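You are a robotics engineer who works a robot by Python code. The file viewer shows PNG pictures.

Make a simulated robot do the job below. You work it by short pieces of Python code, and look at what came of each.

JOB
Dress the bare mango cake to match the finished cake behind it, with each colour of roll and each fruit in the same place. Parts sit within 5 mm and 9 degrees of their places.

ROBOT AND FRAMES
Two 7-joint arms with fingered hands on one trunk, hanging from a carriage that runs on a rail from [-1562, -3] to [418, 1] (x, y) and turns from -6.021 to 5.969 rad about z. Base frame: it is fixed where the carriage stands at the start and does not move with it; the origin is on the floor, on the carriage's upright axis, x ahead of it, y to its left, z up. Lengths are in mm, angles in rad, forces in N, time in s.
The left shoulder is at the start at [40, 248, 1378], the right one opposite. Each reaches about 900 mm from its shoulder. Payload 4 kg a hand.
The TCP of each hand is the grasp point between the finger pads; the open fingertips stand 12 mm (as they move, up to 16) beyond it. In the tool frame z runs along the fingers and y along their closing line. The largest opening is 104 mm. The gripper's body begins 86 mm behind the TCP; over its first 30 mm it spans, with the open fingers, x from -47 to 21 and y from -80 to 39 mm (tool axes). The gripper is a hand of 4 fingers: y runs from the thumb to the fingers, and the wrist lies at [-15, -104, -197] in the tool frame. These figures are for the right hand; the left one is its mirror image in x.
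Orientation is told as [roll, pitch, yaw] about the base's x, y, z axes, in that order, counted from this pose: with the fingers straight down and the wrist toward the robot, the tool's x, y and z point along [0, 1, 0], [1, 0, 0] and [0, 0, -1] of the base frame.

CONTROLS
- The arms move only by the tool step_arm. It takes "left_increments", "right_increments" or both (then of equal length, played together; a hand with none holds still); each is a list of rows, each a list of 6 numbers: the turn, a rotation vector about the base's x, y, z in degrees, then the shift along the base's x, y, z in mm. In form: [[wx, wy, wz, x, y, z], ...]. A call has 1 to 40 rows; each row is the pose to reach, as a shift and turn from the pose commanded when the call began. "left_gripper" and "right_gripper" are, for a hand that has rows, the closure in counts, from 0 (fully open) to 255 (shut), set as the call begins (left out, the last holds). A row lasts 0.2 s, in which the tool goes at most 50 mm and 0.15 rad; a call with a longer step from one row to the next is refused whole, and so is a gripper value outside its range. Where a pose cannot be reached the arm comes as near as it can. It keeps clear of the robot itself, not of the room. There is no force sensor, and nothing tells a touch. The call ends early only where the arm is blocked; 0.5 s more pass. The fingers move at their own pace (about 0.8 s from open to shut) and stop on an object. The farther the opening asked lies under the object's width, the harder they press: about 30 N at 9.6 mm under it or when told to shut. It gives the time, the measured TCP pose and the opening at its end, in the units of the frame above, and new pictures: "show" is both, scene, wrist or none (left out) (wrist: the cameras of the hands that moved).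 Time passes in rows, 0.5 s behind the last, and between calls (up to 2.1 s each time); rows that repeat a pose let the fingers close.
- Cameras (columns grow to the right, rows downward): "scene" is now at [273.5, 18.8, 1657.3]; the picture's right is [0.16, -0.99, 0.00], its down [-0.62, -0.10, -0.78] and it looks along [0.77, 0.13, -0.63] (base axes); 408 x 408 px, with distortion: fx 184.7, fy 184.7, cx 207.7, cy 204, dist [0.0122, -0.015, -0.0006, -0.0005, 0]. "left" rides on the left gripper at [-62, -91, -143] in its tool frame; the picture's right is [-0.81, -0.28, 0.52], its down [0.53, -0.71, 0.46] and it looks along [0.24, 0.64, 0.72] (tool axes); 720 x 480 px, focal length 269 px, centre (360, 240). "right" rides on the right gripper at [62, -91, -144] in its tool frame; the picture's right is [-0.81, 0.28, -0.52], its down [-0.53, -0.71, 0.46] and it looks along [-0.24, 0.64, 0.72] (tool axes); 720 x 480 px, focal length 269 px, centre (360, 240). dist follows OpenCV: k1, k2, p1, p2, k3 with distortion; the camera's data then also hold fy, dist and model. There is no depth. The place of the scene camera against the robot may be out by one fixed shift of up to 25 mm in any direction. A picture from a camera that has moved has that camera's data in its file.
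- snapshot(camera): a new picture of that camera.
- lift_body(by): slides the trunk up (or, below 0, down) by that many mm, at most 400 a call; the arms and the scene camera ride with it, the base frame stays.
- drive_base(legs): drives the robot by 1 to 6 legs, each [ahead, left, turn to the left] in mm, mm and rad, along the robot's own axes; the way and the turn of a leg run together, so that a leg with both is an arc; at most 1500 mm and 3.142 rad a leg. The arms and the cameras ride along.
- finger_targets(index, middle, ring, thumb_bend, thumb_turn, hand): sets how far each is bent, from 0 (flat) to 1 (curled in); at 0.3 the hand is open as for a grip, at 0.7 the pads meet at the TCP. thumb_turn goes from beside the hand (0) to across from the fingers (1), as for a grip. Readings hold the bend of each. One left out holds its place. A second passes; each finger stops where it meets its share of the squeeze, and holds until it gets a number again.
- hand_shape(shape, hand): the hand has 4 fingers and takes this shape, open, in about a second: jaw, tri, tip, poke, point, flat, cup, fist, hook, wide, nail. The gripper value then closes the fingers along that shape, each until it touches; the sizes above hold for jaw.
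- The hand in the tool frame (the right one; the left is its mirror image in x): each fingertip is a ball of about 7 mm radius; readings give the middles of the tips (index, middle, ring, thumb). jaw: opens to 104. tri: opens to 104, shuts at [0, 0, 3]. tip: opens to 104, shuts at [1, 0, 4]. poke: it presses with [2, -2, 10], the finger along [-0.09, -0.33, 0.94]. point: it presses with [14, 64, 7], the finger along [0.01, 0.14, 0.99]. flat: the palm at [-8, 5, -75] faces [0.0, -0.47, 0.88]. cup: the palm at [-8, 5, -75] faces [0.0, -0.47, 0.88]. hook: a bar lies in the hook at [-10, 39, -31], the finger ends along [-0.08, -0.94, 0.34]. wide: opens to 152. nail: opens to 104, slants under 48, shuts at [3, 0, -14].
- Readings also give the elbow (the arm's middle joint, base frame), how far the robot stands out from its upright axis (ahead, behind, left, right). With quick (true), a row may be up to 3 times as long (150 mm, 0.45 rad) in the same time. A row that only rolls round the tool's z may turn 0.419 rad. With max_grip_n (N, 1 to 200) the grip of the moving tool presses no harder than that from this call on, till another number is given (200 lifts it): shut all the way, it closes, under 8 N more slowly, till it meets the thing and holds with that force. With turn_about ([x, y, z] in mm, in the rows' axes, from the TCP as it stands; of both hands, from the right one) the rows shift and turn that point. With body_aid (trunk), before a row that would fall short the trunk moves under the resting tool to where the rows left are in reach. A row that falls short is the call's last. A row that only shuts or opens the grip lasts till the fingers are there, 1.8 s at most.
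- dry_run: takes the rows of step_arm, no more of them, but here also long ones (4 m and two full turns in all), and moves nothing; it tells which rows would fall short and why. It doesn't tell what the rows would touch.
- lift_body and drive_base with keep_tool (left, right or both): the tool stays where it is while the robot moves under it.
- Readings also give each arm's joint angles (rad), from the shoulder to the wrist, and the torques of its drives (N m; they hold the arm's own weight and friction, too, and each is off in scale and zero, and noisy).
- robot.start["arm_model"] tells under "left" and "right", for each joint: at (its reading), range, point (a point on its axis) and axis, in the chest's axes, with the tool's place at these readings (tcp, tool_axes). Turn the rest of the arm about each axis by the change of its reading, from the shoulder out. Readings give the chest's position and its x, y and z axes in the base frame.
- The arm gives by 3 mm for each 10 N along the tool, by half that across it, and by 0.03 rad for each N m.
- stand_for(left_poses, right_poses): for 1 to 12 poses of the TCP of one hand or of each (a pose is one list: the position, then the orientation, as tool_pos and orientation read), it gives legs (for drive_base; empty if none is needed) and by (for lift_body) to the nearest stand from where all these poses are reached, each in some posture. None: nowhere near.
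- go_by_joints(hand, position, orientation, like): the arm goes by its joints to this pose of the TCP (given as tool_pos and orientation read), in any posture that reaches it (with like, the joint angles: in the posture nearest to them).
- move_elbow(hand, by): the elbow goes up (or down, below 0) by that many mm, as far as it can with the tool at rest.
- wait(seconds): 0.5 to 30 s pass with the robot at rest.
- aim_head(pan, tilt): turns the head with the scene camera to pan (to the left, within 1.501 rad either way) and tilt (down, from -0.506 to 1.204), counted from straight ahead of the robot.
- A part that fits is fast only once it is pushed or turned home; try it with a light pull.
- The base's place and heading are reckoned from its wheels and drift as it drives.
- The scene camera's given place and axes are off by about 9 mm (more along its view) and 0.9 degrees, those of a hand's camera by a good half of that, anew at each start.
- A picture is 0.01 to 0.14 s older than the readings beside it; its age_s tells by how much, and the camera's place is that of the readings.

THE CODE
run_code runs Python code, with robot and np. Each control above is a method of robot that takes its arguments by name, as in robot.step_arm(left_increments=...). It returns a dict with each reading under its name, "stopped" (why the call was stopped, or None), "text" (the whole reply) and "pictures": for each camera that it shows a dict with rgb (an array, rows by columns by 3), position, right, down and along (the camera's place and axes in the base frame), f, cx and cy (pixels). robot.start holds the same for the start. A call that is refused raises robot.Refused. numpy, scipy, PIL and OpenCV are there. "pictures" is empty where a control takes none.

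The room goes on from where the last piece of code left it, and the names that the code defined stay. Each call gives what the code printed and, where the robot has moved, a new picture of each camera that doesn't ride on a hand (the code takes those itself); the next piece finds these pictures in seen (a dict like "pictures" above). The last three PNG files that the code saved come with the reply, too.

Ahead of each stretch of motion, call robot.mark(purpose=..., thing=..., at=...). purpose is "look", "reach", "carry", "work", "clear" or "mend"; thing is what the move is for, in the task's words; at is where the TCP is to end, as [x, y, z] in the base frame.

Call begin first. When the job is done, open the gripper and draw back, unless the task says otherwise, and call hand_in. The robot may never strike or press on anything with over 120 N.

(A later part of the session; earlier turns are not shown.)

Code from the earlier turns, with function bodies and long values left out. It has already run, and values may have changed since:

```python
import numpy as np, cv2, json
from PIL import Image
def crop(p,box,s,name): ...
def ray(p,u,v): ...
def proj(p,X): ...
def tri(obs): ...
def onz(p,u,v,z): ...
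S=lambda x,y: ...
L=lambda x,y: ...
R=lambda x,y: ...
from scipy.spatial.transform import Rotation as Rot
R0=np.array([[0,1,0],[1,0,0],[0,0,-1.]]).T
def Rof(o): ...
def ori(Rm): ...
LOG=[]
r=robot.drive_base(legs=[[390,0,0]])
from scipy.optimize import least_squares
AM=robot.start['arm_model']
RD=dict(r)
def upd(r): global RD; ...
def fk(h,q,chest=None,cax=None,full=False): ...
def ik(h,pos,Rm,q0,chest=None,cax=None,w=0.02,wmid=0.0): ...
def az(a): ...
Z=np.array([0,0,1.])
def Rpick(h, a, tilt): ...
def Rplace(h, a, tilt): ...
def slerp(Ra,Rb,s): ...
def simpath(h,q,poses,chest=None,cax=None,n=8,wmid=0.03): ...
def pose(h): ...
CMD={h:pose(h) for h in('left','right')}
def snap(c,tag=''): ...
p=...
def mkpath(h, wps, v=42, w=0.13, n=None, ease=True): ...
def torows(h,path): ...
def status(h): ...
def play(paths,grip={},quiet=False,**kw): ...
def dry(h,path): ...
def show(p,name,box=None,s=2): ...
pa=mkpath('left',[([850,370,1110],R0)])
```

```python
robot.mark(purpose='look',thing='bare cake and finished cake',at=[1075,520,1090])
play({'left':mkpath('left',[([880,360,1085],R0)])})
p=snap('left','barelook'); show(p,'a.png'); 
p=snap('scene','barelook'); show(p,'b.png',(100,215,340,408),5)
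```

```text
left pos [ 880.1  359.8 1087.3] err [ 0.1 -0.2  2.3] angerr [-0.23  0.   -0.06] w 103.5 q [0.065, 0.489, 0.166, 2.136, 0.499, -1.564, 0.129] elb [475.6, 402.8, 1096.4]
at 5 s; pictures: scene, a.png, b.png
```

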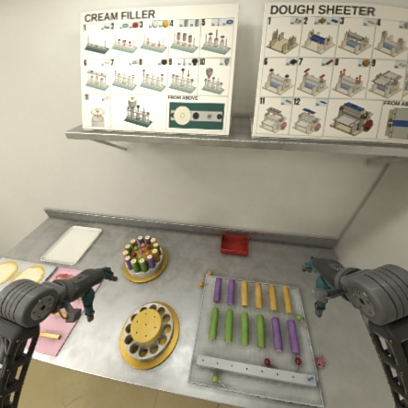

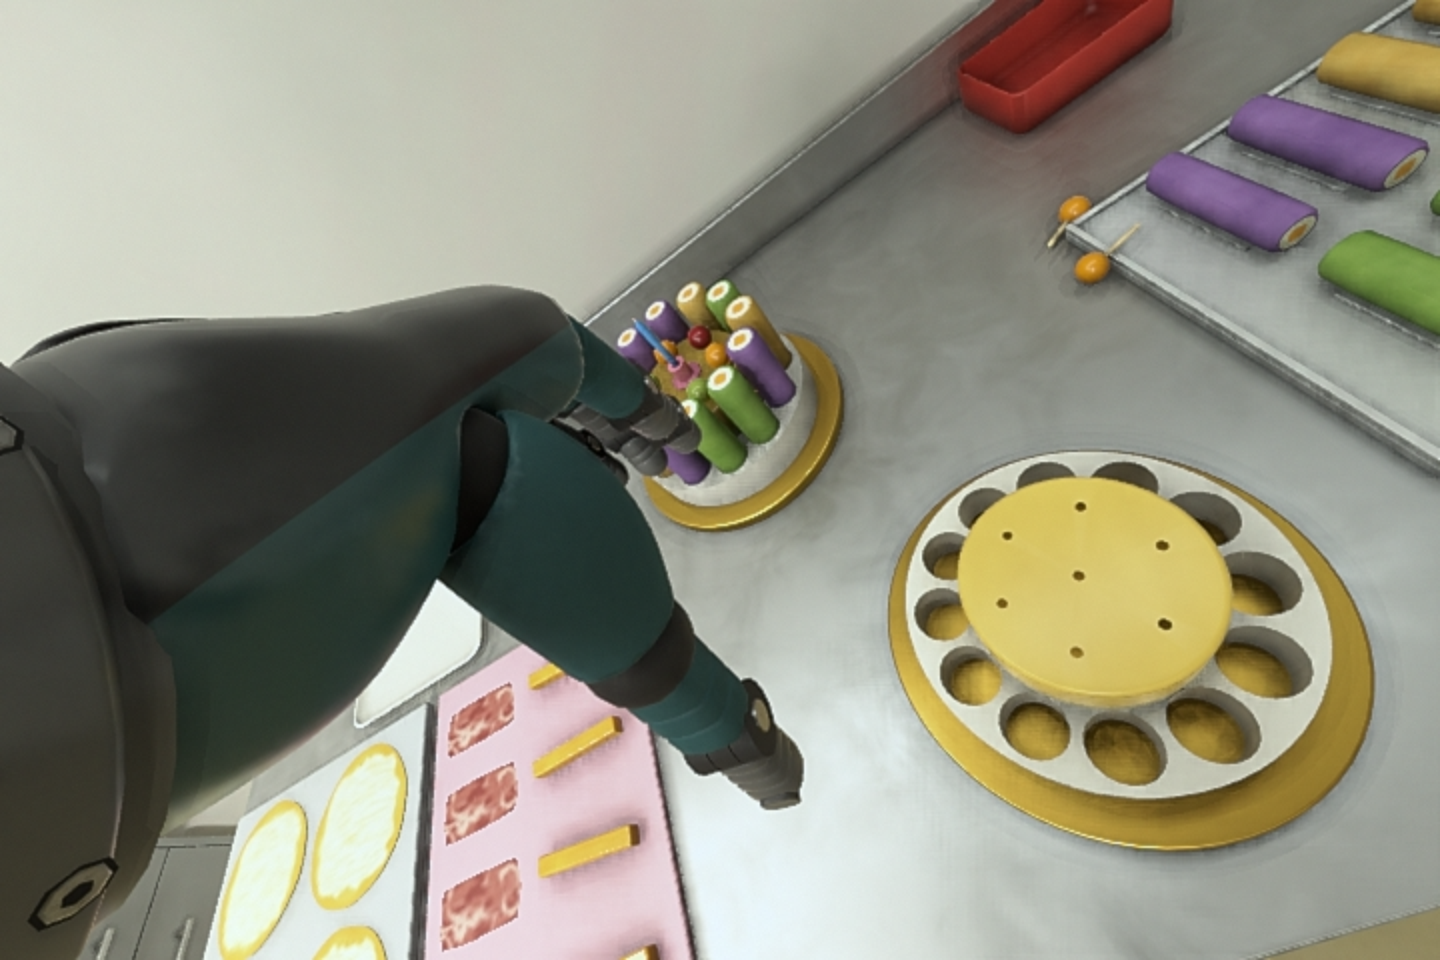

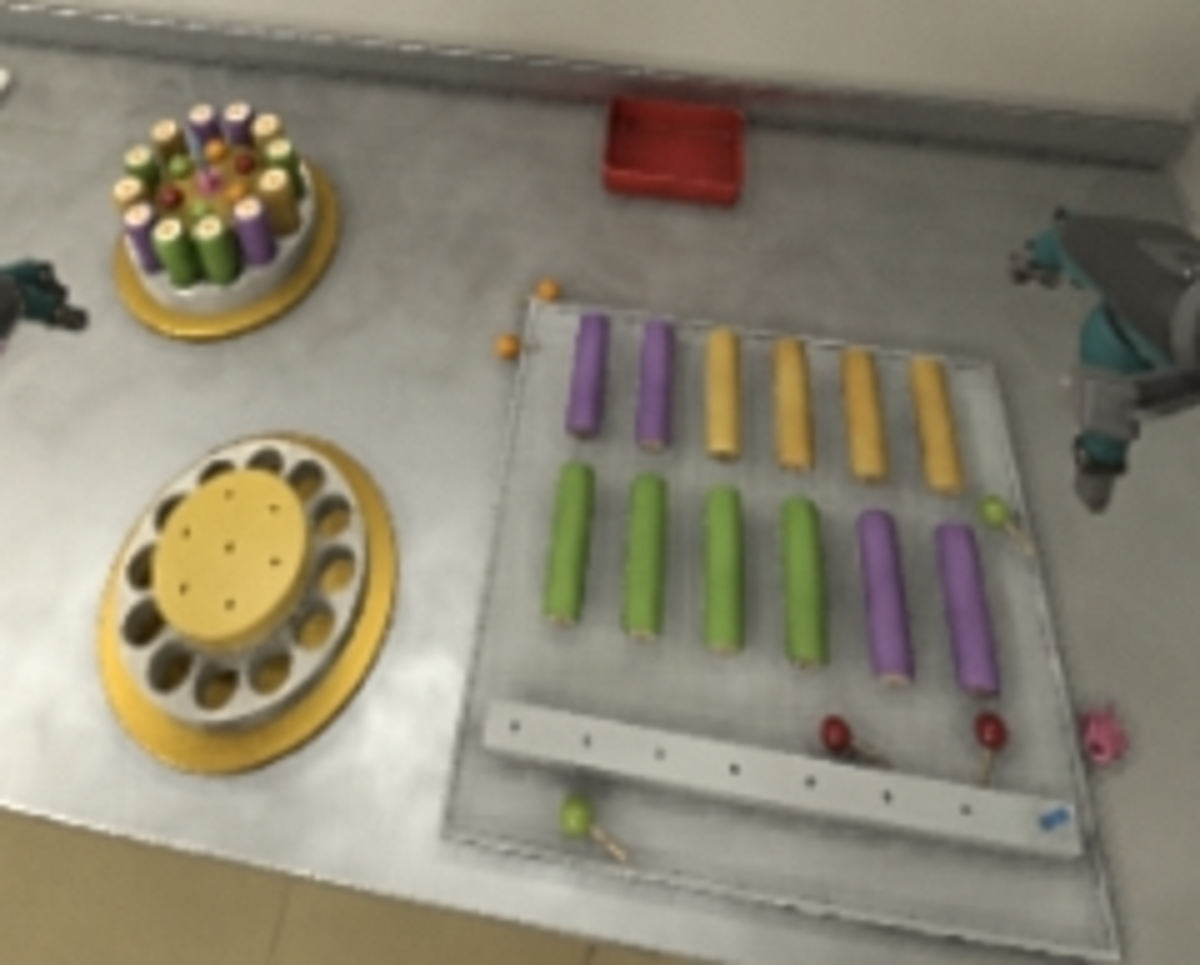

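```python
PL=LOG[-2];PS=LOG[-1]
show(PL,'a.png',(295,130,435,275),8); show(PS,'b.png',(118,230,175,288),18); show(PL,'c.png',(435,215,700,435),5)
print(PL['position'],PL['rd']['left_tool_pos'])
for p in LOG:
    if p['cam']!='scene':
        h=p['cam'];t=np.array(p['rd'][h+'_tool_pos']);Rm=Rof(p['rd'][h+'_orientation'])
        print(h,Rm.T@(p['position']-t),(Rm.T@p['along']).round(4).tolist(),(Rm.T@p['right']).round(4).tolist())
```

```text
[ 789.   298.3 1230.2] [880.1, 359.8, 1087.3]
left [ -64.08  -90.74 -144.17] [0.2449, 0.6434, 0.7253] [-0.809, -0.2766, 0.5185]
right [  62.19  -89.84 -143.8 ] [-0.2447, 0.6445, 0.7245] [-0.8106, 0.2741, -0.5175]
left [ -61.88  -89.34 -144.98] [0.2451, 0.644, 0.7246] [-0.8101, -0.2747, 0.518]
right [  62.99  -92.04 -144.3 ] [-0.2439, 0.6445, 0.7247] [-0.8111, 0.274, -0.5167]
left [ -62.16  -91.04 -142.65] [0.2457, 0.6432, 0.7252] [-0.8099, -0.2748, 0.5182]
at 5 s; pictures: a.png, b.png, c.png
```

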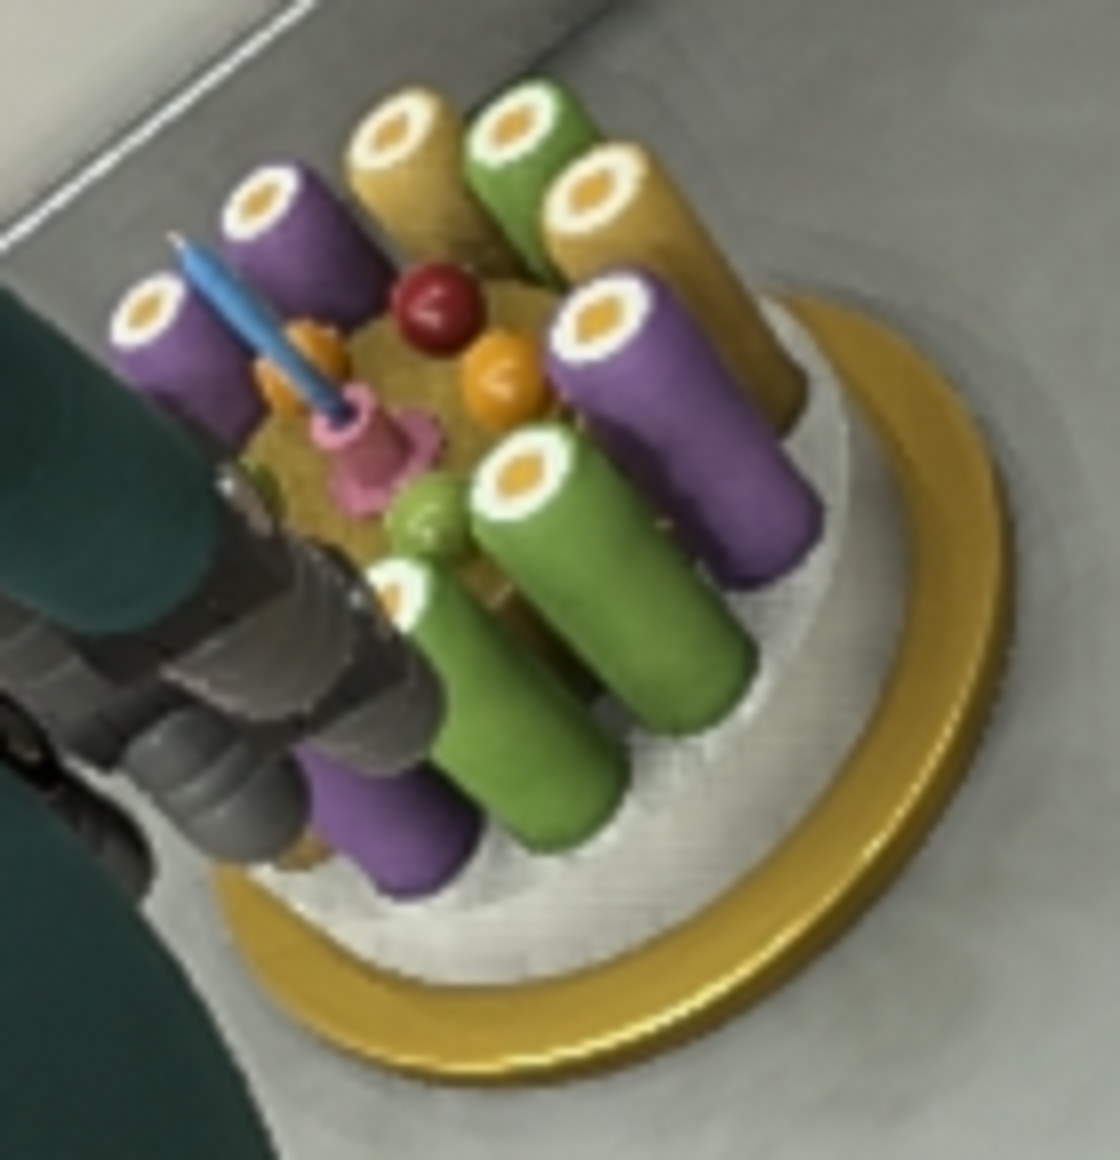

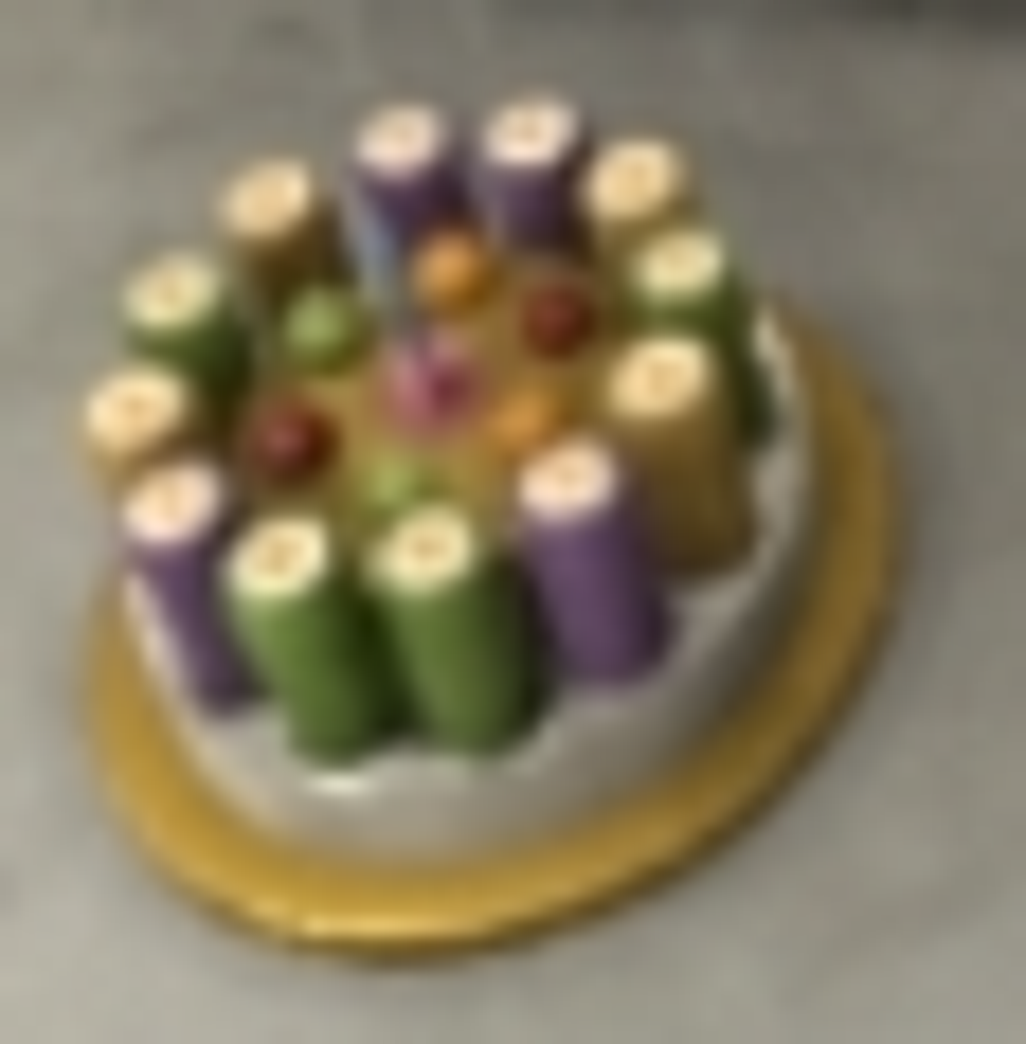

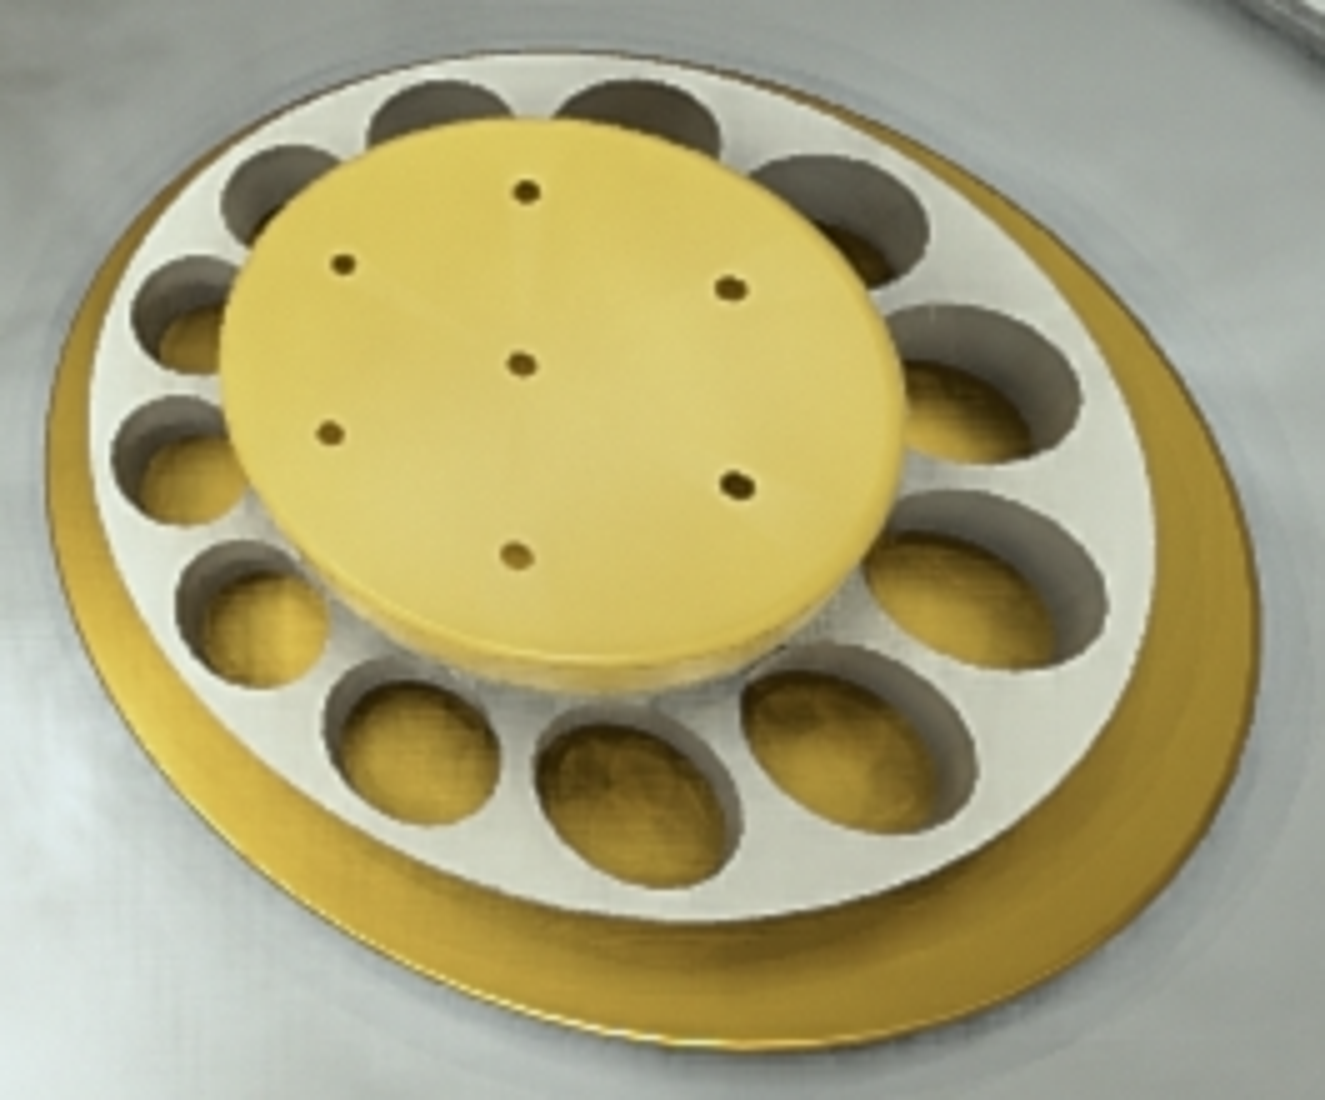

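```python
for p in LOG: print(p['id'],p['cam'],p['tag'])
def grid(p,name,box,s,step=10,marks=None):
    x0,y0,x1,y1=box
    im=np.array(Image.fromarray(p['rgb']).crop(box).resize((int((x1-x0)*s),int((y1-y0)*s)),Image.BICUBIC))
    for x in range((x0//step+1)*step,x1,step):
        X=int((x+.5-x0)*s);cv2.line(im,(X,0),(X,8),(255,0,0),1);cv2.putText(im,str(x),(X-12,20),0,.4,(255,0,0),1)
    for y in range((y0//step+1)*step,y1,step):
        Y=int((y+.5-y0)*s);cv2.line(im,(0,Y),(8,Y),(255,0,0),1);cv2.putText(im,str(y),(10,Y+4),0,.4,(255,0,0),1)
    for m in (marks if marks is not None else []):
        X,Y=int(round((m[0]+.5-x0)*s-.5)),int(round((m[1]+.5-y0)*s-.5));cv2.drawMarker(im,(X,Y),(0,0,255) if len(m)<3 else m[2],cv2.MARKER_CROSS,7,1)
    if name: Image.fromarray(im).save(name)
    return im
def dark(p,u,v,r=4):
    g=p['rgb'].astype(float).mean(2)
    for it in range(3):
        x0,y0=int(round(u)),int(round(v));w=g[max(y0-r,0):y0+r+1,max(x0-r,0):x0+r+1]
        bg=np.median(np.r_[w[0],w[-1],w[:,0],w[:,-1]]);d=np.clip(bg-w,0,None);d=np.clip(d-0.25*d.max(),0,None)
        yy,xx=np.mgrid[:w.shape[0],:w.shape[1]]
        u=(d*xx).sum()/d.sum()+max(x0-r,0);v=(d*yy).sum()/d.sum()+max(y0-r,0)
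    return u,v
def ballfit(p,u,v,r,col):
    # direction of a ball's middle and its angular radius from its outline
    rgb=p['rgb'].astype(float);R_,G_,B_=rgb[...,0],rgb[...,1],rgb[...,2];sm=R_+G_+B_+30
    ch={'g':(G_-B_)/sm,'o':(R_-B_)/sm,'r':(R_-G_)/sm,'p':(R_-G_)/sm}[col].astype(np.float32)
    from scipy.ndimage import map_coordinates
    for it in range(2):
        E=[]
        for a in np.linspace(0,2*np.pi,48,endpoint=False):
            t=np.arange(0.45*r,1.7*r,0.2);xs=u+t*np.cos(a);ys=v+t*np.sin(a)
            if xs.min()<0 or ys.min()<0 or xs.max()>ch.shape[1]-1 or ys.max()>ch.shape[0]-1: continue
            pr=map_coordinates(ch,[ys,xs],order=1);gr=-(pr[6:]-pr[:-6]);i=np.argmax(gr)
            if gr[i]>0.03: E.append((xs[i+3],ys[i+3]))
        D=np.array([ray(p,*e)[1] for e in E]);c0=ray(p,u,v)[1]
        e1=np.cross(c0,p['right']);e1/=np.linalg.norm(e1);e2=np.cross(c0,e1)
        def f(x):
            c=c0+x[0]*e1+x[1]*e2;c/=np.linalg.norm(c);return (np.arccos(np.clip(D@c,-1,1))-x[2])*p['f']
        s=least_squares(f,[0,0,np.median(np.arccos(np.clip(D@c0,-1,1)))],loss='cauchy',f_scale=0.4)
        c=c0+s.x[0]*e1+s.x[1]*e2;u,v=proj(p,p['position']+100*c)
    return u,v,s.x[2]
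grid(LOG[4],'a.png',(340,180,720,470),3.6,20);grid(LOG[5],'b.png',(0,140,360,480),3.6,20);grid(LOG[2],'c.png',(0,0,200,130),7,10)
```

```text
0 scene start
1 left start
2 right start
3 scene driven
4 left driven
5 right driven
6 left barelook
7 scene barelook
at 5 s; pictures: a.png, b.png, c.png
```

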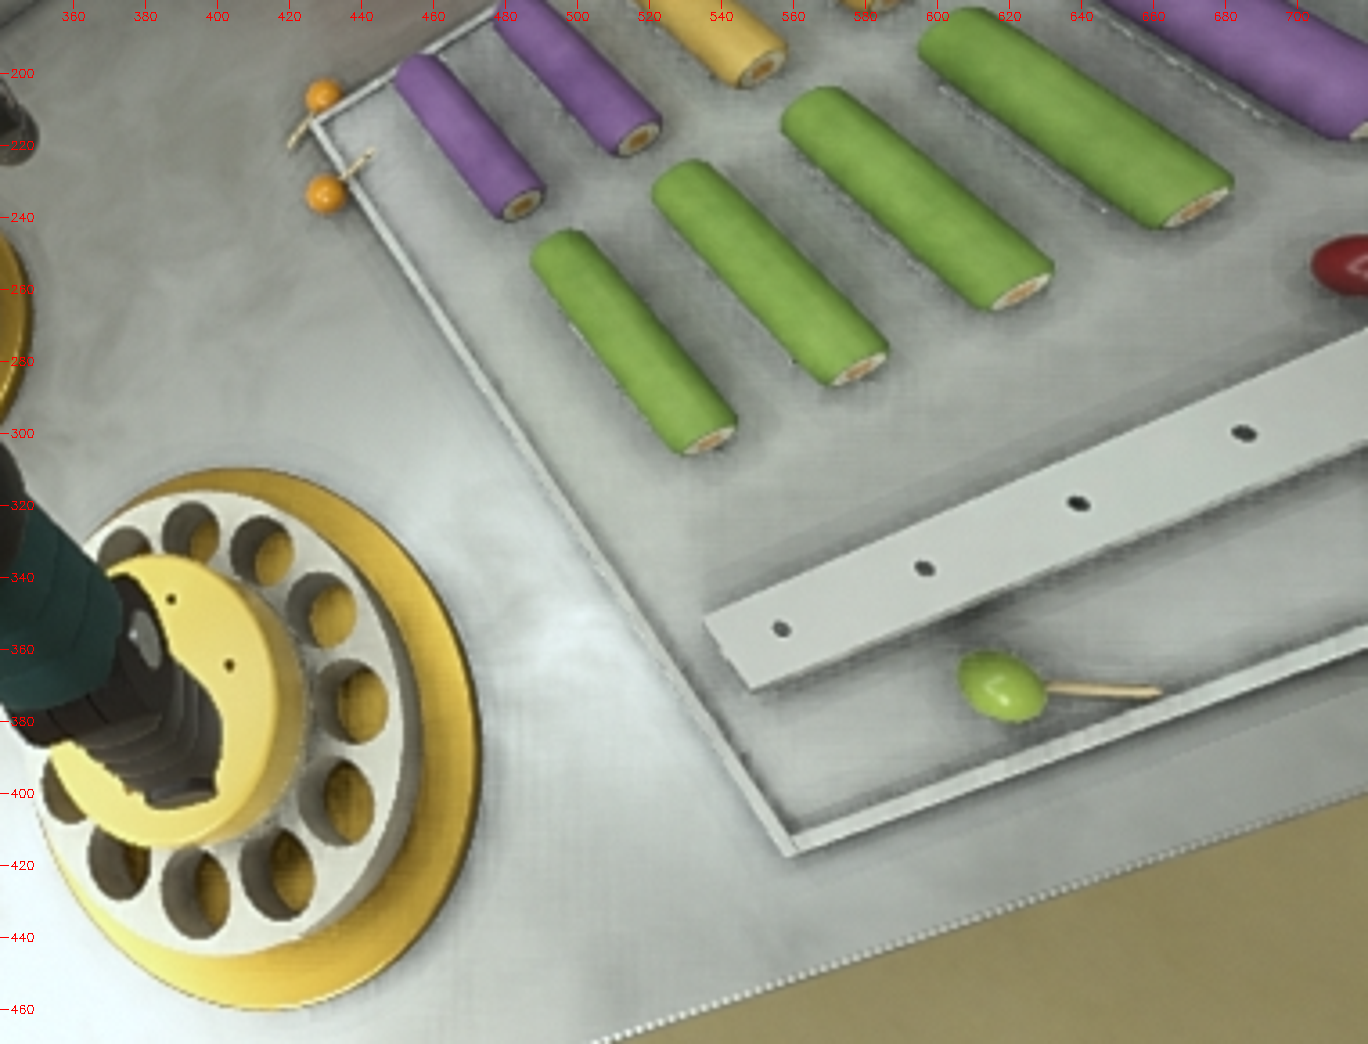

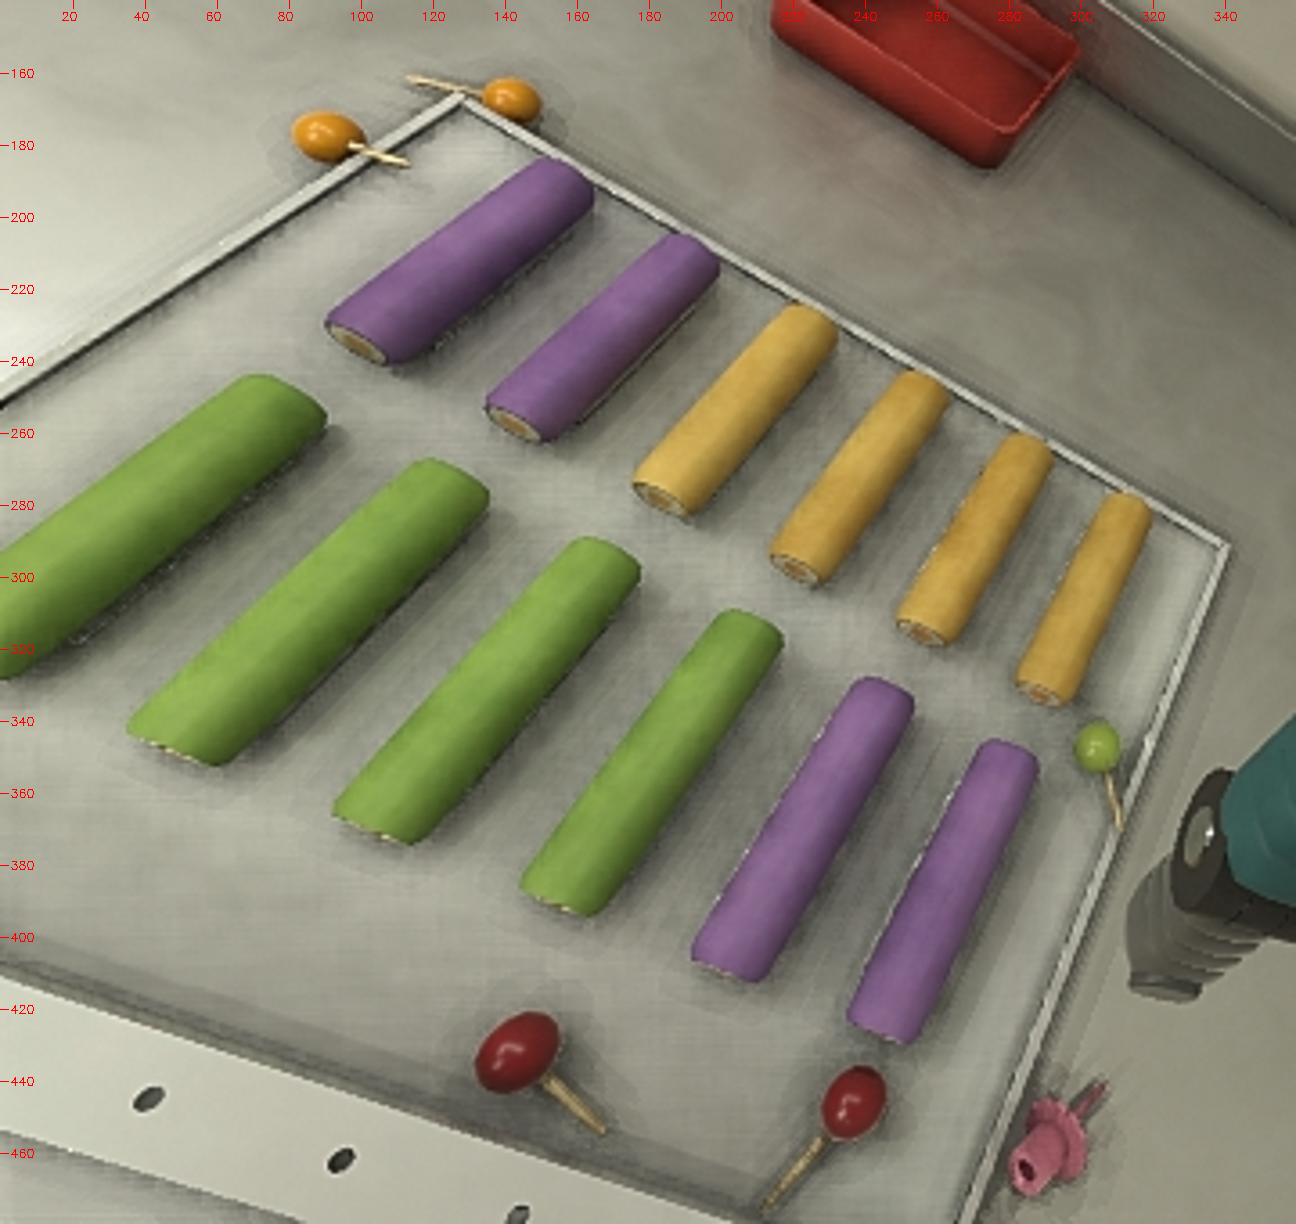

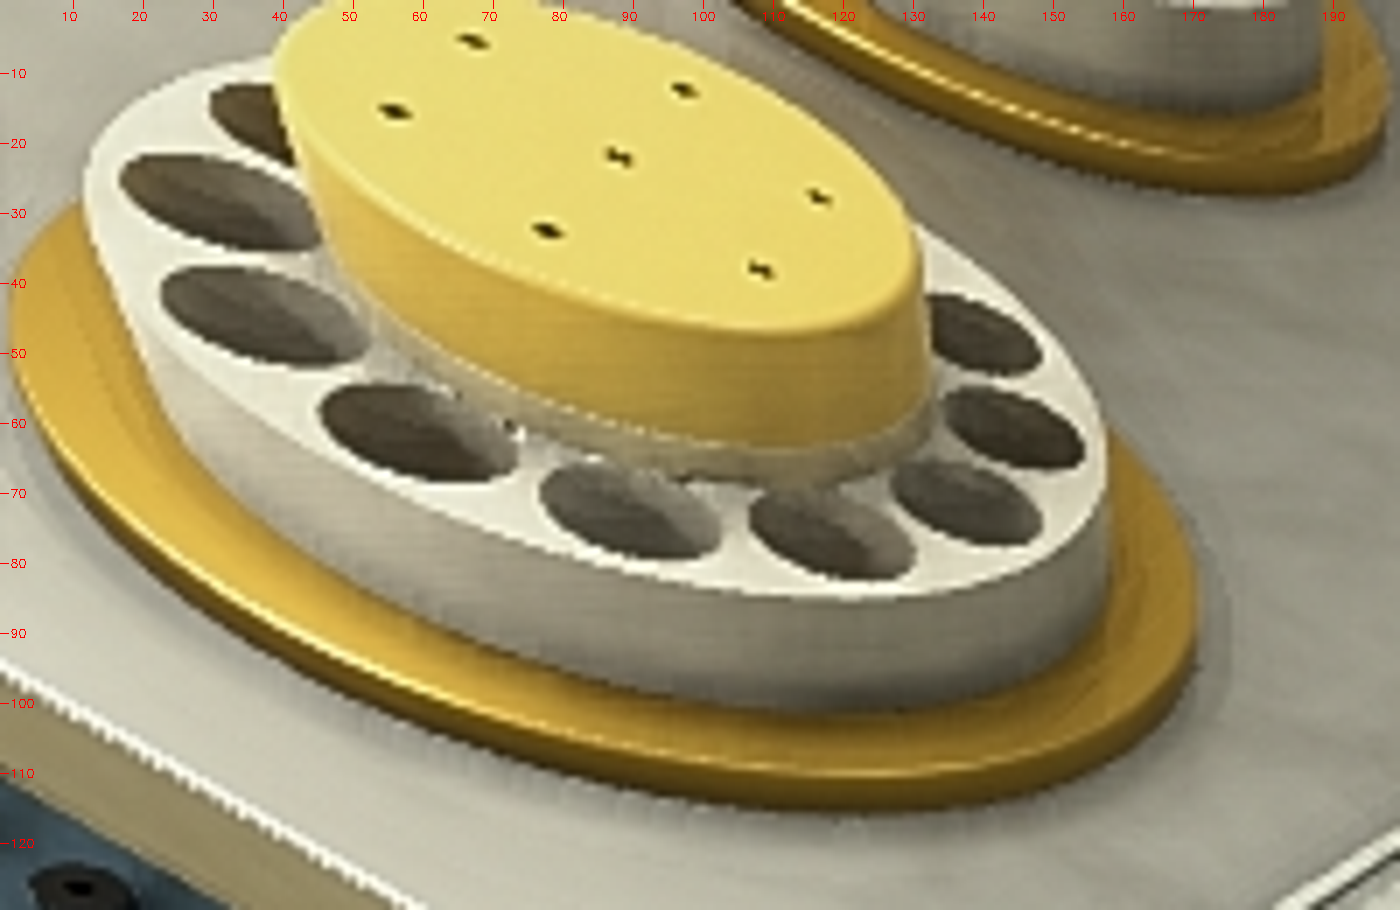

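```python
OBS={}  # (image id, name) -> (u,v,sigma)
def add(i,n,u,v,s=0.5): OBS[(i,n)]=(float(u),float(v),s)
def addd(i,n,u,v,r=4,s=0.3): add(i,n,*dark(LOG[i],u,v,r),s)
BR={}
def addb(i,n,u,v,r,s=0.35):
    u,v,a=ballfit(LOG[i],u,v,r,n[0]);add(i,n,u,v,s);BR[(i,n)]=a
def cz(x0,y0,s): return lambda X,Y:(x0+(X+.5)/s-.5,y0+(Y+.5)/s-.5)
c=cz(435,215,5)
for n,xy in dict(hc=(521,364),h0=(343,264),h300=(526,191),h240=(730,288),h180=(737,485),h120=(516,556),h60=(330,433)).items(): addd(6,n,*c(*xy),5)
c=cz(0,0,7)
for n,xy in dict(hc=(619,157),h0=(684,90),h300=(819,196),h240=(761,269),h180=(547,230),h120=(395,111),h60=(473,41)).items(): addd(2,n,*c(*xy),4)
c=cz(340,180,3.6)
for n,xy in dict(h300=(171,599),h240=(229,665),k1=(782,629),k2=(925,568),k3=(1078,503),k4=(1243,433)).items(): addd(4,n,*c(*xy),5 if n[0]=='k' else 3)
addb(4,'g1',*c(1002,686),11);addb(4,'o1',*c(326,195),5.5);addb(4,'o2',*c(323,97),5,0.7);addb(4,'g2',702,120,10)
add(4,'g1t',*c(1160,692));add(4,'o1t',*c(373,150));add(4,'o2t',*c(291,147))
add(4,'tnl',*c(791,848),.7);add(4,'tfl',*c(315,122),.7)
c=cz(0,140,3.6)
for n,xy in dict(k4=(148,1098),k5=(341,1160)).items(): addd(5,n,*c(*xy),7)
addb(5,'o1',*c(328,136),8.5);addb(5,'o2',*c(512,100),7,.6);addb(5,'g2',*c(1097,747),6.5);addb(5,'r1',*c(517,1052),11.5);addb(5,'r2',*c(854,1102),9.5)
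add(5,'o1t',*c(409,164));add(5,'o2t',*c(407,78));add(5,'g2t',*c(1122,828));add(5,'r1t',*c(604,1131));add(5,'r2t',*c(763,1211));add(5,'tfl',*c(460,97),.7);add(5,'tfr',*c(1226,546),.7)
addb(6,'o1',546,133.5,8);addb(6,'o2',537,104,7,.7);add(6,'o1t',569,112.3,.7);add(6,'o2t',524,123,.7);add(6,'tfl',534,114,1)
c=cz(260,10,3.5)
for n,xy in dict(k1=(561,567),k2=(628,521),k3=(700,473),k4=(773,423),k5=(850,371),k6=(929,317),k7=(1013,261)).items(): addd(1,n,*c(*xy),3)
addd(1,'h300',*c(248,614),2);addd(1,'h240',*c(275,630),2)
addb(1,'g1',*c(661,573),5.3);addb(1,'g2',*c(901,124),5);addb(1,'o1',*c(384,444),3.8);addb(1,'r2',*c(1005,224),5.5)
add(1,'tnl',*c(563,680),.8);add(1,'tnr',*c(1262,232),.8);add(1,'tfr',*c(828,65),.8);add(1,'g1t',*c(724,558),.8);add(1,'g2t',*c(962,109),.8)
c=cz(0,0,3.3)
for n,xy in dict(k1=(625,471),k2=(708,525),k3=(787,576),k4=(863,625),k5=(937,672),k6=(1006,716),k7=(1073,759)).items(): addd(2,n,*c(*xy),3)
addb(2,'g1',*c(659,578),6.5);addb(2,'g2',*c(1216,646),4);addb(2,'o1',*c(801,278),4.5);addb(2,'r2',*c(1124,746),4.5)
add(2,'tnl',*c(474,516),.8);add(2,'tnr',*c(1140,917),.8);add(2,'tfr',*c(1270,578),.8);add(2,'g1t',*c(702,631),.8);add(2,'o1t',*c(845,291),.8);add(2,'o2t',*c(829,259),.8)
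c=cz(100,215,5)
for n,xy in dict(hc=(229,547),h0=(229,495),h300=(274,508),h240=(275,561),h180=(229,604),h120=(184,587),h60=(186,533),k1=(515,725),k2=(587,740),k3=(660,754),k4=(734,768),k5=(810,782),k6=(887,796),k7=(965,810)).items(): addd(7,n,*c(*xy),2,.4)
for n,xy in dict(g1=(576,816),g2=(995,511),o1=(508,346),o2=(548,289),r1=(835,734),r2=(990,732)).items(): add(7,n,*c(*xy),.4)
add(7,'g1t',*c(627,858),.6);add(7,'r2t',*c(986,785),.8)
STAND={i:(0 if i<3 else 1) for i in range(8)}
def camR(p): return np.c_[p['right'],p['down'],p['along']]
def nommount(h):
    ts=[];Rs=[]
    for p in LOG:
        if p['cam']==h:
            t=np.array(p['rd'][h+'_tool_pos']);Rm=Rof(p['rd'][h+'_orientation']);ts.append(Rm.T@(p['position']-t));Rs.append(Rm.T@camR(p))
    t0=np.array([-62,-91,-143.]) if h=='left' else np.array([62,-91,-144.])
    return np.clip(np.mean(ts,0),t0-.5,t0+.5),Rot.from_matrix(np.array(Rs)).mean().as_matrix()
NOM={h:nommount(h) for h in('left','right')}
def toolof(p):
    h=p['cam'];t=np.array(p['rd'][h+'_tool_pos']);Rm=Rof(p['rd'][h+'_orientation'])
    R2=Rot.from_matrix(camR(p)).as_matrix()@NOM[h][1].T;Ra=slerp(Rm,R2,.5);t2=p['position']-Ra@NOM[h][0]
    return (t+t2)/2,Ra
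CAL={'left':np.zeros(6),'right':np.zeros(6),'scene':np.zeros(6)}
def rv(v): return cv2.Rodrigues(np.asarray(v,float)*np.pi/180)[0]
def calcam(p,cal=None,dp=None,st=None):
    h=p['cam'];cal=CAL[h] if cal is None else cal;q=dict(p)
    if h=='scene':
        Rc=camR(p)@rv(cal[3:]);pos=p['position']+cal[:3]
        if dp is not None: Rc=rv(dp[3:])@Rc;pos=pos+dp[:3]
    else:
        if 'tool' not in p: p['tool']=toolof(p)
        t,Rm=p['tool']
        if dp is not None: t=t+dp[:3];Rm=rv(dp[3:])@Rm
        pos=t+Rm@(NOM[h][0]+cal[:3]);Rc=Rm@NOM[h][1]@rv(cal[3:]);q['tool']=(t,Rm)
    if st is not None:
        c=np.array([*p['rd']['chest position'][:2],0]);Rz=rv([0,0,st[3]]);pos=Rz@(pos-c)+c+st[:3];Rc=Rz@Rc
    q['position']=pos;q['right'],q['down'],q['along']=Rc.T;return q
PT={};DP={};ST={}
def BA(ref,extra=None,verbose=True):
    from scipy.sparse import lil_matrix
    cnt={}
    for (i,n) in OBS: cnt.setdefault(n,[]).append(i)
    names=sorted(n for n in cnt if len(cnt[n])>1);ids=sorted({i for (i,n) in OBS if n in names});sts=sorted({STAND[i] for i in ids}-{ref})
    for n in names:
        if n not in PT: PT[n]=tri([(calcam(LOG[i]),*OBS[(i,n)][:2]) for i in cnt[n]])[0]
    x0=np.concatenate([CAL['left'],CAL['right'],CAL['scene']]+[DP.get(i,np.zeros(6)) for i in ids]+[ST.get(s,np.zeros(4)) for s in sts]+[PT[n] for n in names])
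    o1=18;o2=o1+6*len(ids);o3=o2+4*len(sts);ni={n:k for k,n in enumerate(names)}
    per={i:[n for n in names if (i,n) in OBS] for i in ids};arr={i:np.array([OBS[(i,n)] for n in per[i]]) for i in ids};idx={i:[ni[n] for n in per[i]] for i in ids}
    co={'left':0,'right':6,'scene':12}
    def imres(x,k,i):
        p=LOG[i];s=STAND[i];X=x[o3:].reshape(-1,3)
        q=calcam(p,x[co[p['cam']]:co[p['cam']]+6],x[o1+6*k:o1+6*k+6],None if s==ref else x[o2+4*sts.index(s):o2+4*sts.index(s)+4])
        e=(proj(q,X[idx[i]])-arr[i][:,:2])/arr[i][:,2:]
        return (e/np.sqrt(np.sqrt(1+(e**2).sum(1,keepdims=True)/6))).ravel()
    def pri(x):
        X=x[o3:].reshape(-1,3);r=[x[:12]/np.tile([3.5,3.5,3.5,.4,.4,.4],2),x[12:18]/[15,15,15,.7,.7,.7],x[o1:o2]/np.tile([.55,.55,.55,.06,.06,.06],len(ids)),x[o2:o3]/np.tile([4,2,.2,.15],len(sts))]
        for pre in('h','k'):
            z=X[[ni[n] for n in names if n[0]==pre],2];r.append((z-z.mean())/.05)
        z=X[[ni[n] for n in names if n in('tnl','tnr','tfl','tfr')],2];r.append((z-z.mean())/.3)
        if extra: r.append(extra(lambda n:X[ni[n]],x))
        return np.concatenate(r)
    def f(x): return np.concatenate([imres(x,k,i) for k,i in enumerate(ids)]+[pri(x)])
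    def jac(x):
        rows=[]
        for k,i in enumerate(ids):
            r0=imres(x,k,i);J=np.zeros((len(r0),len(x)));p=LOG[i];s=STAND[i]
            cols=list(range(co[p['cam']],co[p['cam']]+6))+list(range(o1+6*k,o1+6*k+6))+([] if s==ref else list(range(o2+4*sts.index(s),o2+4*sts.index(s)+4)))
            for c_ in cols:
                y=x.copy();y[c_]+=1e-4;J[:,c_]=(imres(y,k,i)-r0)/1e-4
            for d in range(3):
                y=x.copy();y[o3+d::3]+=1e-4;g=(imres(y,k,i)-r0)/1e-4
                for m,j in enumerate(idx[i]): J[2*m:2*m+2,o3+3*j+d]=g[2*m:2*m+2]
            rows.append(J)
        r0=pri(x);J=np.zeros((len(r0),len(x)))
        for c_ in range(len(x)):
            y=x.copy();y[c_]+=1e-4;J[:,c_]=(pri(y)-r0)/1e-4
        return np.vstack(rows+[J])
    s=least_squares(f,x0,jac=jac,method='lm',max_nfev=40);x=s.x;sd=np.sqrt(np.diag(np.linalg.inv(s.jac.T@s.jac)))
    for h in co: CAL[h]=x[co[h]:co[h]+6].copy()
    for k,i in enumerate(ids): DP[i]=x[o1+6*k:o1+6*k+6].copy()
    for k,t in enumerate(sts): ST[t]=x[o2+4*k:o2+4*k+4].copy()
    ST.pop(ref,None)
    for n in names: PT[n]=x[o3+3*ni[n]:o3+3*ni[n]+3].copy()
    global SD;SD={n:sd[o3+3*ni[n]:o3+3*ni[n]+3] for n in names}
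    if verbose:
        print('cost',2*s.cost,'dof',len(s.fun)-len(x))
        for h in co: print(h,CAL[h],'sd',sd[co[h]:co[h]+6])
        print('stands',ST)
        for k,i in enumerate(ids):
            e=imres(x,k,i).reshape(-1,2);bad=[(n,round(float(np.linalg.norm(a)),1)) for n,a in zip(per[i],e) if np.linalg.norm(a)>2.5]
            if verbose>1 or bad or k>=len(ids)-4: print(i,LOG[i]['cam'],len(e),'rms %.2f'%np.sqrt((e**2).mean()),DP[i],bad)
def C(i): 
    i=i if isinstance(i,(int,np.integer)) else i['id']
    return calcam(LOG[i],None,DP.get(i),ST.get(STAND.get(i,-1)))
BA(1,verbose=2)
for n in PT: print(n,PT[n],SD[n])
for (i,n),a in BR.items(): print(i,n,round(2*np.sin(a)*np.linalg.norm(PT[n]-C(i)['position']),1),end='; ')
```

```text
cost 39.63879602929724 dof 139
left [ 2.11 -0.99  3.17 -0.82  0.17 -0.15] sd [2.59 2.57 2.54 0.13 0.15 0.16]
right [-1.46  0.52 -3.27  0.11 -0.3   0.25] sd [2.6  2.58 2.54 0.15 0.16 0.16]
scene [  8.81 -11.65  -1.73  -0.14   0.45   0.63] sd [5.11 5.54 3.32 0.36 0.31 0.27]
stands {0: array([ 0.35,  0.03, -0.02,  0.  ])}
1 left 18 rms 0.49 [ 0.15  0.13 -0.11 -0.    0.01  0.03] []
2 right 24 rms 0.42 [-0.15 -0.13 -0.05  0.01  0.01 -0.01] []
4 left 15 rms 0.32 [-0.29 -0.02  0.09  0.    0.01 -0.01] []
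5 right 13 rms 0.26 [ 0.16  0.09  0.13  0.01 -0.01  0.01] []
6 left 12 rms 0.28 [ 0.11 -0.06 -0.06 -0.   -0.   -0.01] []
7 scene 22 rms 0.31 [ 0.01 -0.02 -0.    0.    0.   -0.01] []
g1 [775.58   4.49 885.5 ] [2.61 2.66 3.04]
g1t [760.84 -27.71 885.48] [2.63 2.71 3.31]
g2 [ 991.18 -286.13  884.33] [2.92 3.1  3.14]
g2t [ 966.74 -310.06  883.6 ] [3.03 3.33 3.99]
h0 [897.02 265.06 949.83] [2.65 2.71 2.85]
h120 [838.56 271.9  949.83] [2.62 2.71 2.85]
h180 [834.42 238.31 949.84] [2.6  2.68 2.85]
h240 [861.71 218.04 949.83] [2.6  2.67 2.85]
h300 [892.86 231.42 949.84] [2.63 2.68 2.85]
h60 [869.83 285.31 949.83] [2.64 2.73 2.85]
hc [865.76 251.61 949.83] [2.62 2.69 2.85]
k1 [809.37  48.42 903.04] [2.59 2.64 2.92]
k2 [809.45   2.47 903.04] [2.6  2.64 2.92]
k3 [809.3  -43.55 903.03] [2.61 2.66 2.92]
k4 [809.27 -89.39 903.04] [2.62 2.69 2.92]
k5 [ 809.12 -135.41  903.03] [2.64 2.73 2.92]
k6 [ 809.04 -180.91  903.04] [2.72 2.83 2.92]
k7 [ 808.9  -226.82  903.04] [2.76 2.93 2.92]
o1 [1068.21   99.25  877.43] [2.82 2.78 2.99]
o1t [1068.37   67.2   890.17] [2.86 2.79 3.03]
o2 [1125.41   71.68  878.2 ] [3.02 2.86 3.16]
o2t [1108.51  103.11  877.07] [2.96 2.84 3.12]
r1 [ 839.06 -156.63  884.48] [2.68 2.8  4.79]
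r2 [ 855.12 -255.77  885.24] [2.75 2.96 3.09]
r2t [ 824.55 -242.84  895.  ] [2.8  3.21 7.79]
tfl [1112.8    84.74  878.09] [3.05 2.89 3.1 ]
tfr [1111.85 -310.06  878.12] [3.56 3.47 3.12]
tnl [755.94  84.41 878.08] [2.65 2.73 3.11]
tnr [ 753.54 -309.92  878.1 ] [3.14 3.37 3.12]
4 g1 19.6; 4 o1 19.2; 4 o2 17.5; 4 g2 19.0; 5 o1 18.8; 5 o2 17.7; 5 g2 19.3; 5 r1 18.9; 5 r2 18.6; 6 o1 19.3; 6 o2 15.7; 1 g1 20.2; 1 g2 18.5; 1 o1 20.4; 1 r2 17.1; 2 g1 19.7; 2 g2 19.0; 2 o1 18.0; 2 r2 17.4;
at 5 s; pictures: none, as the robot has not moved
```

```python
cl=cz(295,130,8);cs=cz(118,230,18);c6,c7=C(6),C(7)
tops={'P_a':((148,312),(400,138)),'P_b':((261,203),(530,130)),'Y_c':((391,131),(635,182)),'G_d':((512,125),(679,265)),'Y_e':((594,192),(661,377)),'P_f':((600,318),(568,475)),'G_g':((521,473),(426,547))}
T={}
for k,(a,b) in tops.items(): X,e=tri([(c6,*cl(*a)),(c7,*cs(*b))]);T[k]=X;print(k,X,e)
zt=np.mean([x[2] for x in T.values()])
for k,b in {'G_h':(279,556),'P_i':(173,503),'Y_j':(136,409),'G_k':(172,292),'Y_l':(267,200)}.items(): T[k]=onz(c7,*cs(*b),zt)
A=np.array(list(T.values()));s=least_squares(lambda x:np.linalg.norm(A[:,:2]-x[:2],axis=1)-x[2],[1130,385,65]);mc=s.x[:2];print('model centre,R,z',s.x,zt)
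for k,X in T.items(): print(k,round(np.degrees(np.arctan2(*(X[:2]-mc)[::-1])),1))
for k,(a,b) in {'orange':((303,368),(452,272)),'red':((438,307),(555,320)),'orange2':((507,378),(525,418)),'green':((432,518),(398,488)),'pinktop':((342,413),(422,372))}.items():
    X,e=tri([(c6,*cl(*a)),(c7,*cs(*b))]);print(k,X,e,round(np.degrees(np.arctan2(*(X[:2]-mc)[::-1])),1),np.linalg.norm(X[:2]-mc))
for k,b in {'red':(290,440),'green':(322,324)}.items():
    X=onz(c7,*cs(*b),960);print(k,X,round(np.degrees(np.arctan2(*(X[:2]-mc)[::-1])),1))
for k,a in {'candle tip':(187,252),'cup top':(342,413),'flange':(385,463)}.items():
    o,d=ray(c6,*cl(*a));t=((mc-o[:2])@d[:2])/(d[:2]@d[:2]);print(k,o+t*d)
# ring holes
def circ(c,x,y,z,r,n=40):
    a=np.linspace(0,2*np.pi,n,endpoint=False);return proj(c,np.c_[x+r*np.cos(a),y+r*np.sin(a),z+0*a])
c2=cz(435,215,5);c3=cz(0,0,7);c4=cz(340,180,3.6)
for a,b,d in [((970,383),(818,521),(337,802)),((985,578),(630,510),(278,874)),((857,736),(418,432),(195,890)),((638,797),(264,316),(119,856))]:
    X,e=tri([(c6,*c2(*a)),(C(2),*c3(*b)),(C(4),*c4(*d))]);v=X-PT['hc'];print(X,e,np.degrees(np.arctan2(v[1],v[0])),np.linalg.norm(v[:2]))
```

```text
P_a [1198.56  416.87  979.9 ] [0.5, 0.5]
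P_b [1206.17  383.9   979.71] [0.2, 0.2]
Y_c [1192.5   349.82  981.87] [1.2, 1.2]
G_d [1167.87  327.81  982.02] [0.6, 0.6]
Y_e [1135.63  320.4   980.46] [0.7, 0.7]
P_f [1104.88  331.19  980.25] [0.0, 0.0]
G_g [1080.5   355.87  981.55] [0.2, 0.2]
model centre,R,z [1139.36  385.95   65.4 ] 980.8226645712354
P_a 27.6
P_b -1.8
Y_c -34.2
G_d -63.9
Y_e -93.3
P_f -122.2
G_g -152.9
G_h 177.4
P_i 148.4
Y_j 119.7
G_k 88.0
Y_l 58.6
orange [1169.93  393.32  964.34] [0.3, 0.3] 13.5 31.45272766524244
red [1159.79  361.22  963.64] [0.4, 0.4] -50.4 32.081905861682046
orange2 [1129.62  355.69  963.06] [0.9, 0.9] -107.8 31.790392225278275
green [1106.67  379.55  962.99] [0.5, 0.5] -168.9 33.3116110045928
pinktop [1133.    383.62  974.8 ] [2.0, 2.0] -159.9 6.775936052343382
red [1117.57  413.27  960.  ] 128.6
green [1152.18  421.37  960.  ] 70.1
candle tip [1139.11  386.93 1020.88]
cup top [1139.21  386.55  971.76]
flange [1139.05  387.17  955.53]
[827.55 195.81 925.09] [10.5, 11.9, 19.3] -124.40446754323996 67.62395828843248
[807.24 219.42 923.07] [7.6, 13.9, 19.4] -151.1929845778803 66.78909142729789
[801.36 251.88 920.59] [8.3, 12.6, 18.5] 179.75942556255228 64.39901160379982
[811.18 284.33 917.18] [11.2, 10.3, 19.1] 149.0596002827704 63.64259201023114
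at 5 s; pictures: none, as the robot has not moved
```

```python
from scipy.ndimage import map_coordinates, gaussian_filter
from scipy.optimize import minimize
def ringscore(x,imgs,hc,ret=False):
    Rr,rh,zr,ph=x[:4];tot=0;mk={}
    for i,g in imgs.items():
        c=C(i);a=np.linspace(0,2*np.pi,36,endpoint=False);mk[i]=[]
        for k in range(12):
            t=np.radians(ph+30*k);cx,cy=hc[0]+Rr*np.cos(t),hc[1]+Rr*np.sin(t)
            f=lambda r:proj(c,np.c_[cx+r*np.cos(a),cy+r*np.sin(a),zr+0*a])
            pi,po=f(rh-.8),f(rh+.8);d=map_coordinates(g,po.T[::-1],order=1)-map_coordinates(g,pi.T[::-1],order=1);tot+=np.clip(d,0,None).sum();mk[i]+=list(f(rh)[::3])
    return mk if ret else -tot
imgs={i:gaussian_filter(LOG[i]['rgb'][...,2].astype(float),.7) for i in(2,4,6)}
best=min((minimize(ringscore,[65.4,14,z,8.3],args=(imgs,PT['hc']),method='Nelder-Mead',options=dict(xatol=.02,fatol=1)) for z in(905,912,918)),key=lambda s:s.fun)
print(best.x,best.fun);RING=best.x
mk=ringscore(best.x,imgs,PT['hc'],True)
grid(LOG[6],'a.png',(435,215,700,435),5,20,mk[6]);grid(LOG[2],'b.png',(0,0,200,130),6,20,mk[2])
# roll ends
c4=cz(340,180,3.6);c5=cz(0,140,3.6);cL=cz(260,10,3.5);cR=cz(0,0,3.3)
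near={'n1':[(4,c4(709,440)),(1,cL(556,504)),(2,cR(736,459))],'n2':[(4,c4(860,369)),(1,cL(632,452)),(2,cR(823,516))],'n3':[(4,c4(1022,291)),(1,cL(711,397)),(2,cR(906,573))],'n4':[(4,c4(1198,207)),(1,cL(794,339)),(2,cR(985,623))],'n5':[(1,cL(882,278)),(2,cR(1059,675))],'n6':[(1,cL(975,212)),(2,cR(1131,720))],
'f1':[(4,c4(523,203)),(5,c5(360,345)),(2,cR(849,372))],'f2':[(4,c4(641,138)),(5,c5(516,423)),(2,cR(920,424))],'f3':[(4,c4(762,68)),(5,c5(661,497)),(2,cR(992,473))],'f4':[(5,c5(795,567)),(1,cL(692,264)),(2,cR(1059,521))],'f5':[(5,c5(922,631)),(1,cL(766,208)),(2,cR(1122,565))],'f6':[(5,c5(1042,692)),(1,cL(844,152)),(2,cR(1185,611))]}
for k,o in near.items():
    for i,uv in o: add(i,k,*uv,.6)
BA(1,verbose=0)
for k in near: print(k,PT[k])
```

```text
[ 66.11  14.45 912.05   8.11] -55253.83394683728
n1 [874.79  26.99 888.82]
n2 [874.08 -28.74 889.33]
n3 [874.27 -84.89 888.3 ]
n4 [ 873.72 -140.03  889.65]
n5 [ 874.27 -196.06  887.86]
n6 [ 872.06 -250.6   891.2 ]
f1 [999.49  26.24 889.09]
f2 [999.27 -29.3  889.04]
f3 [999.71 -84.71 888.84]
f4 [ 999.14 -140.47  889.18]
f5 [ 999.19 -195.87  889.84]
f6 [1000.06 -252.66  887.8 ]
at 5 s; pictures: a.png, b.png
```

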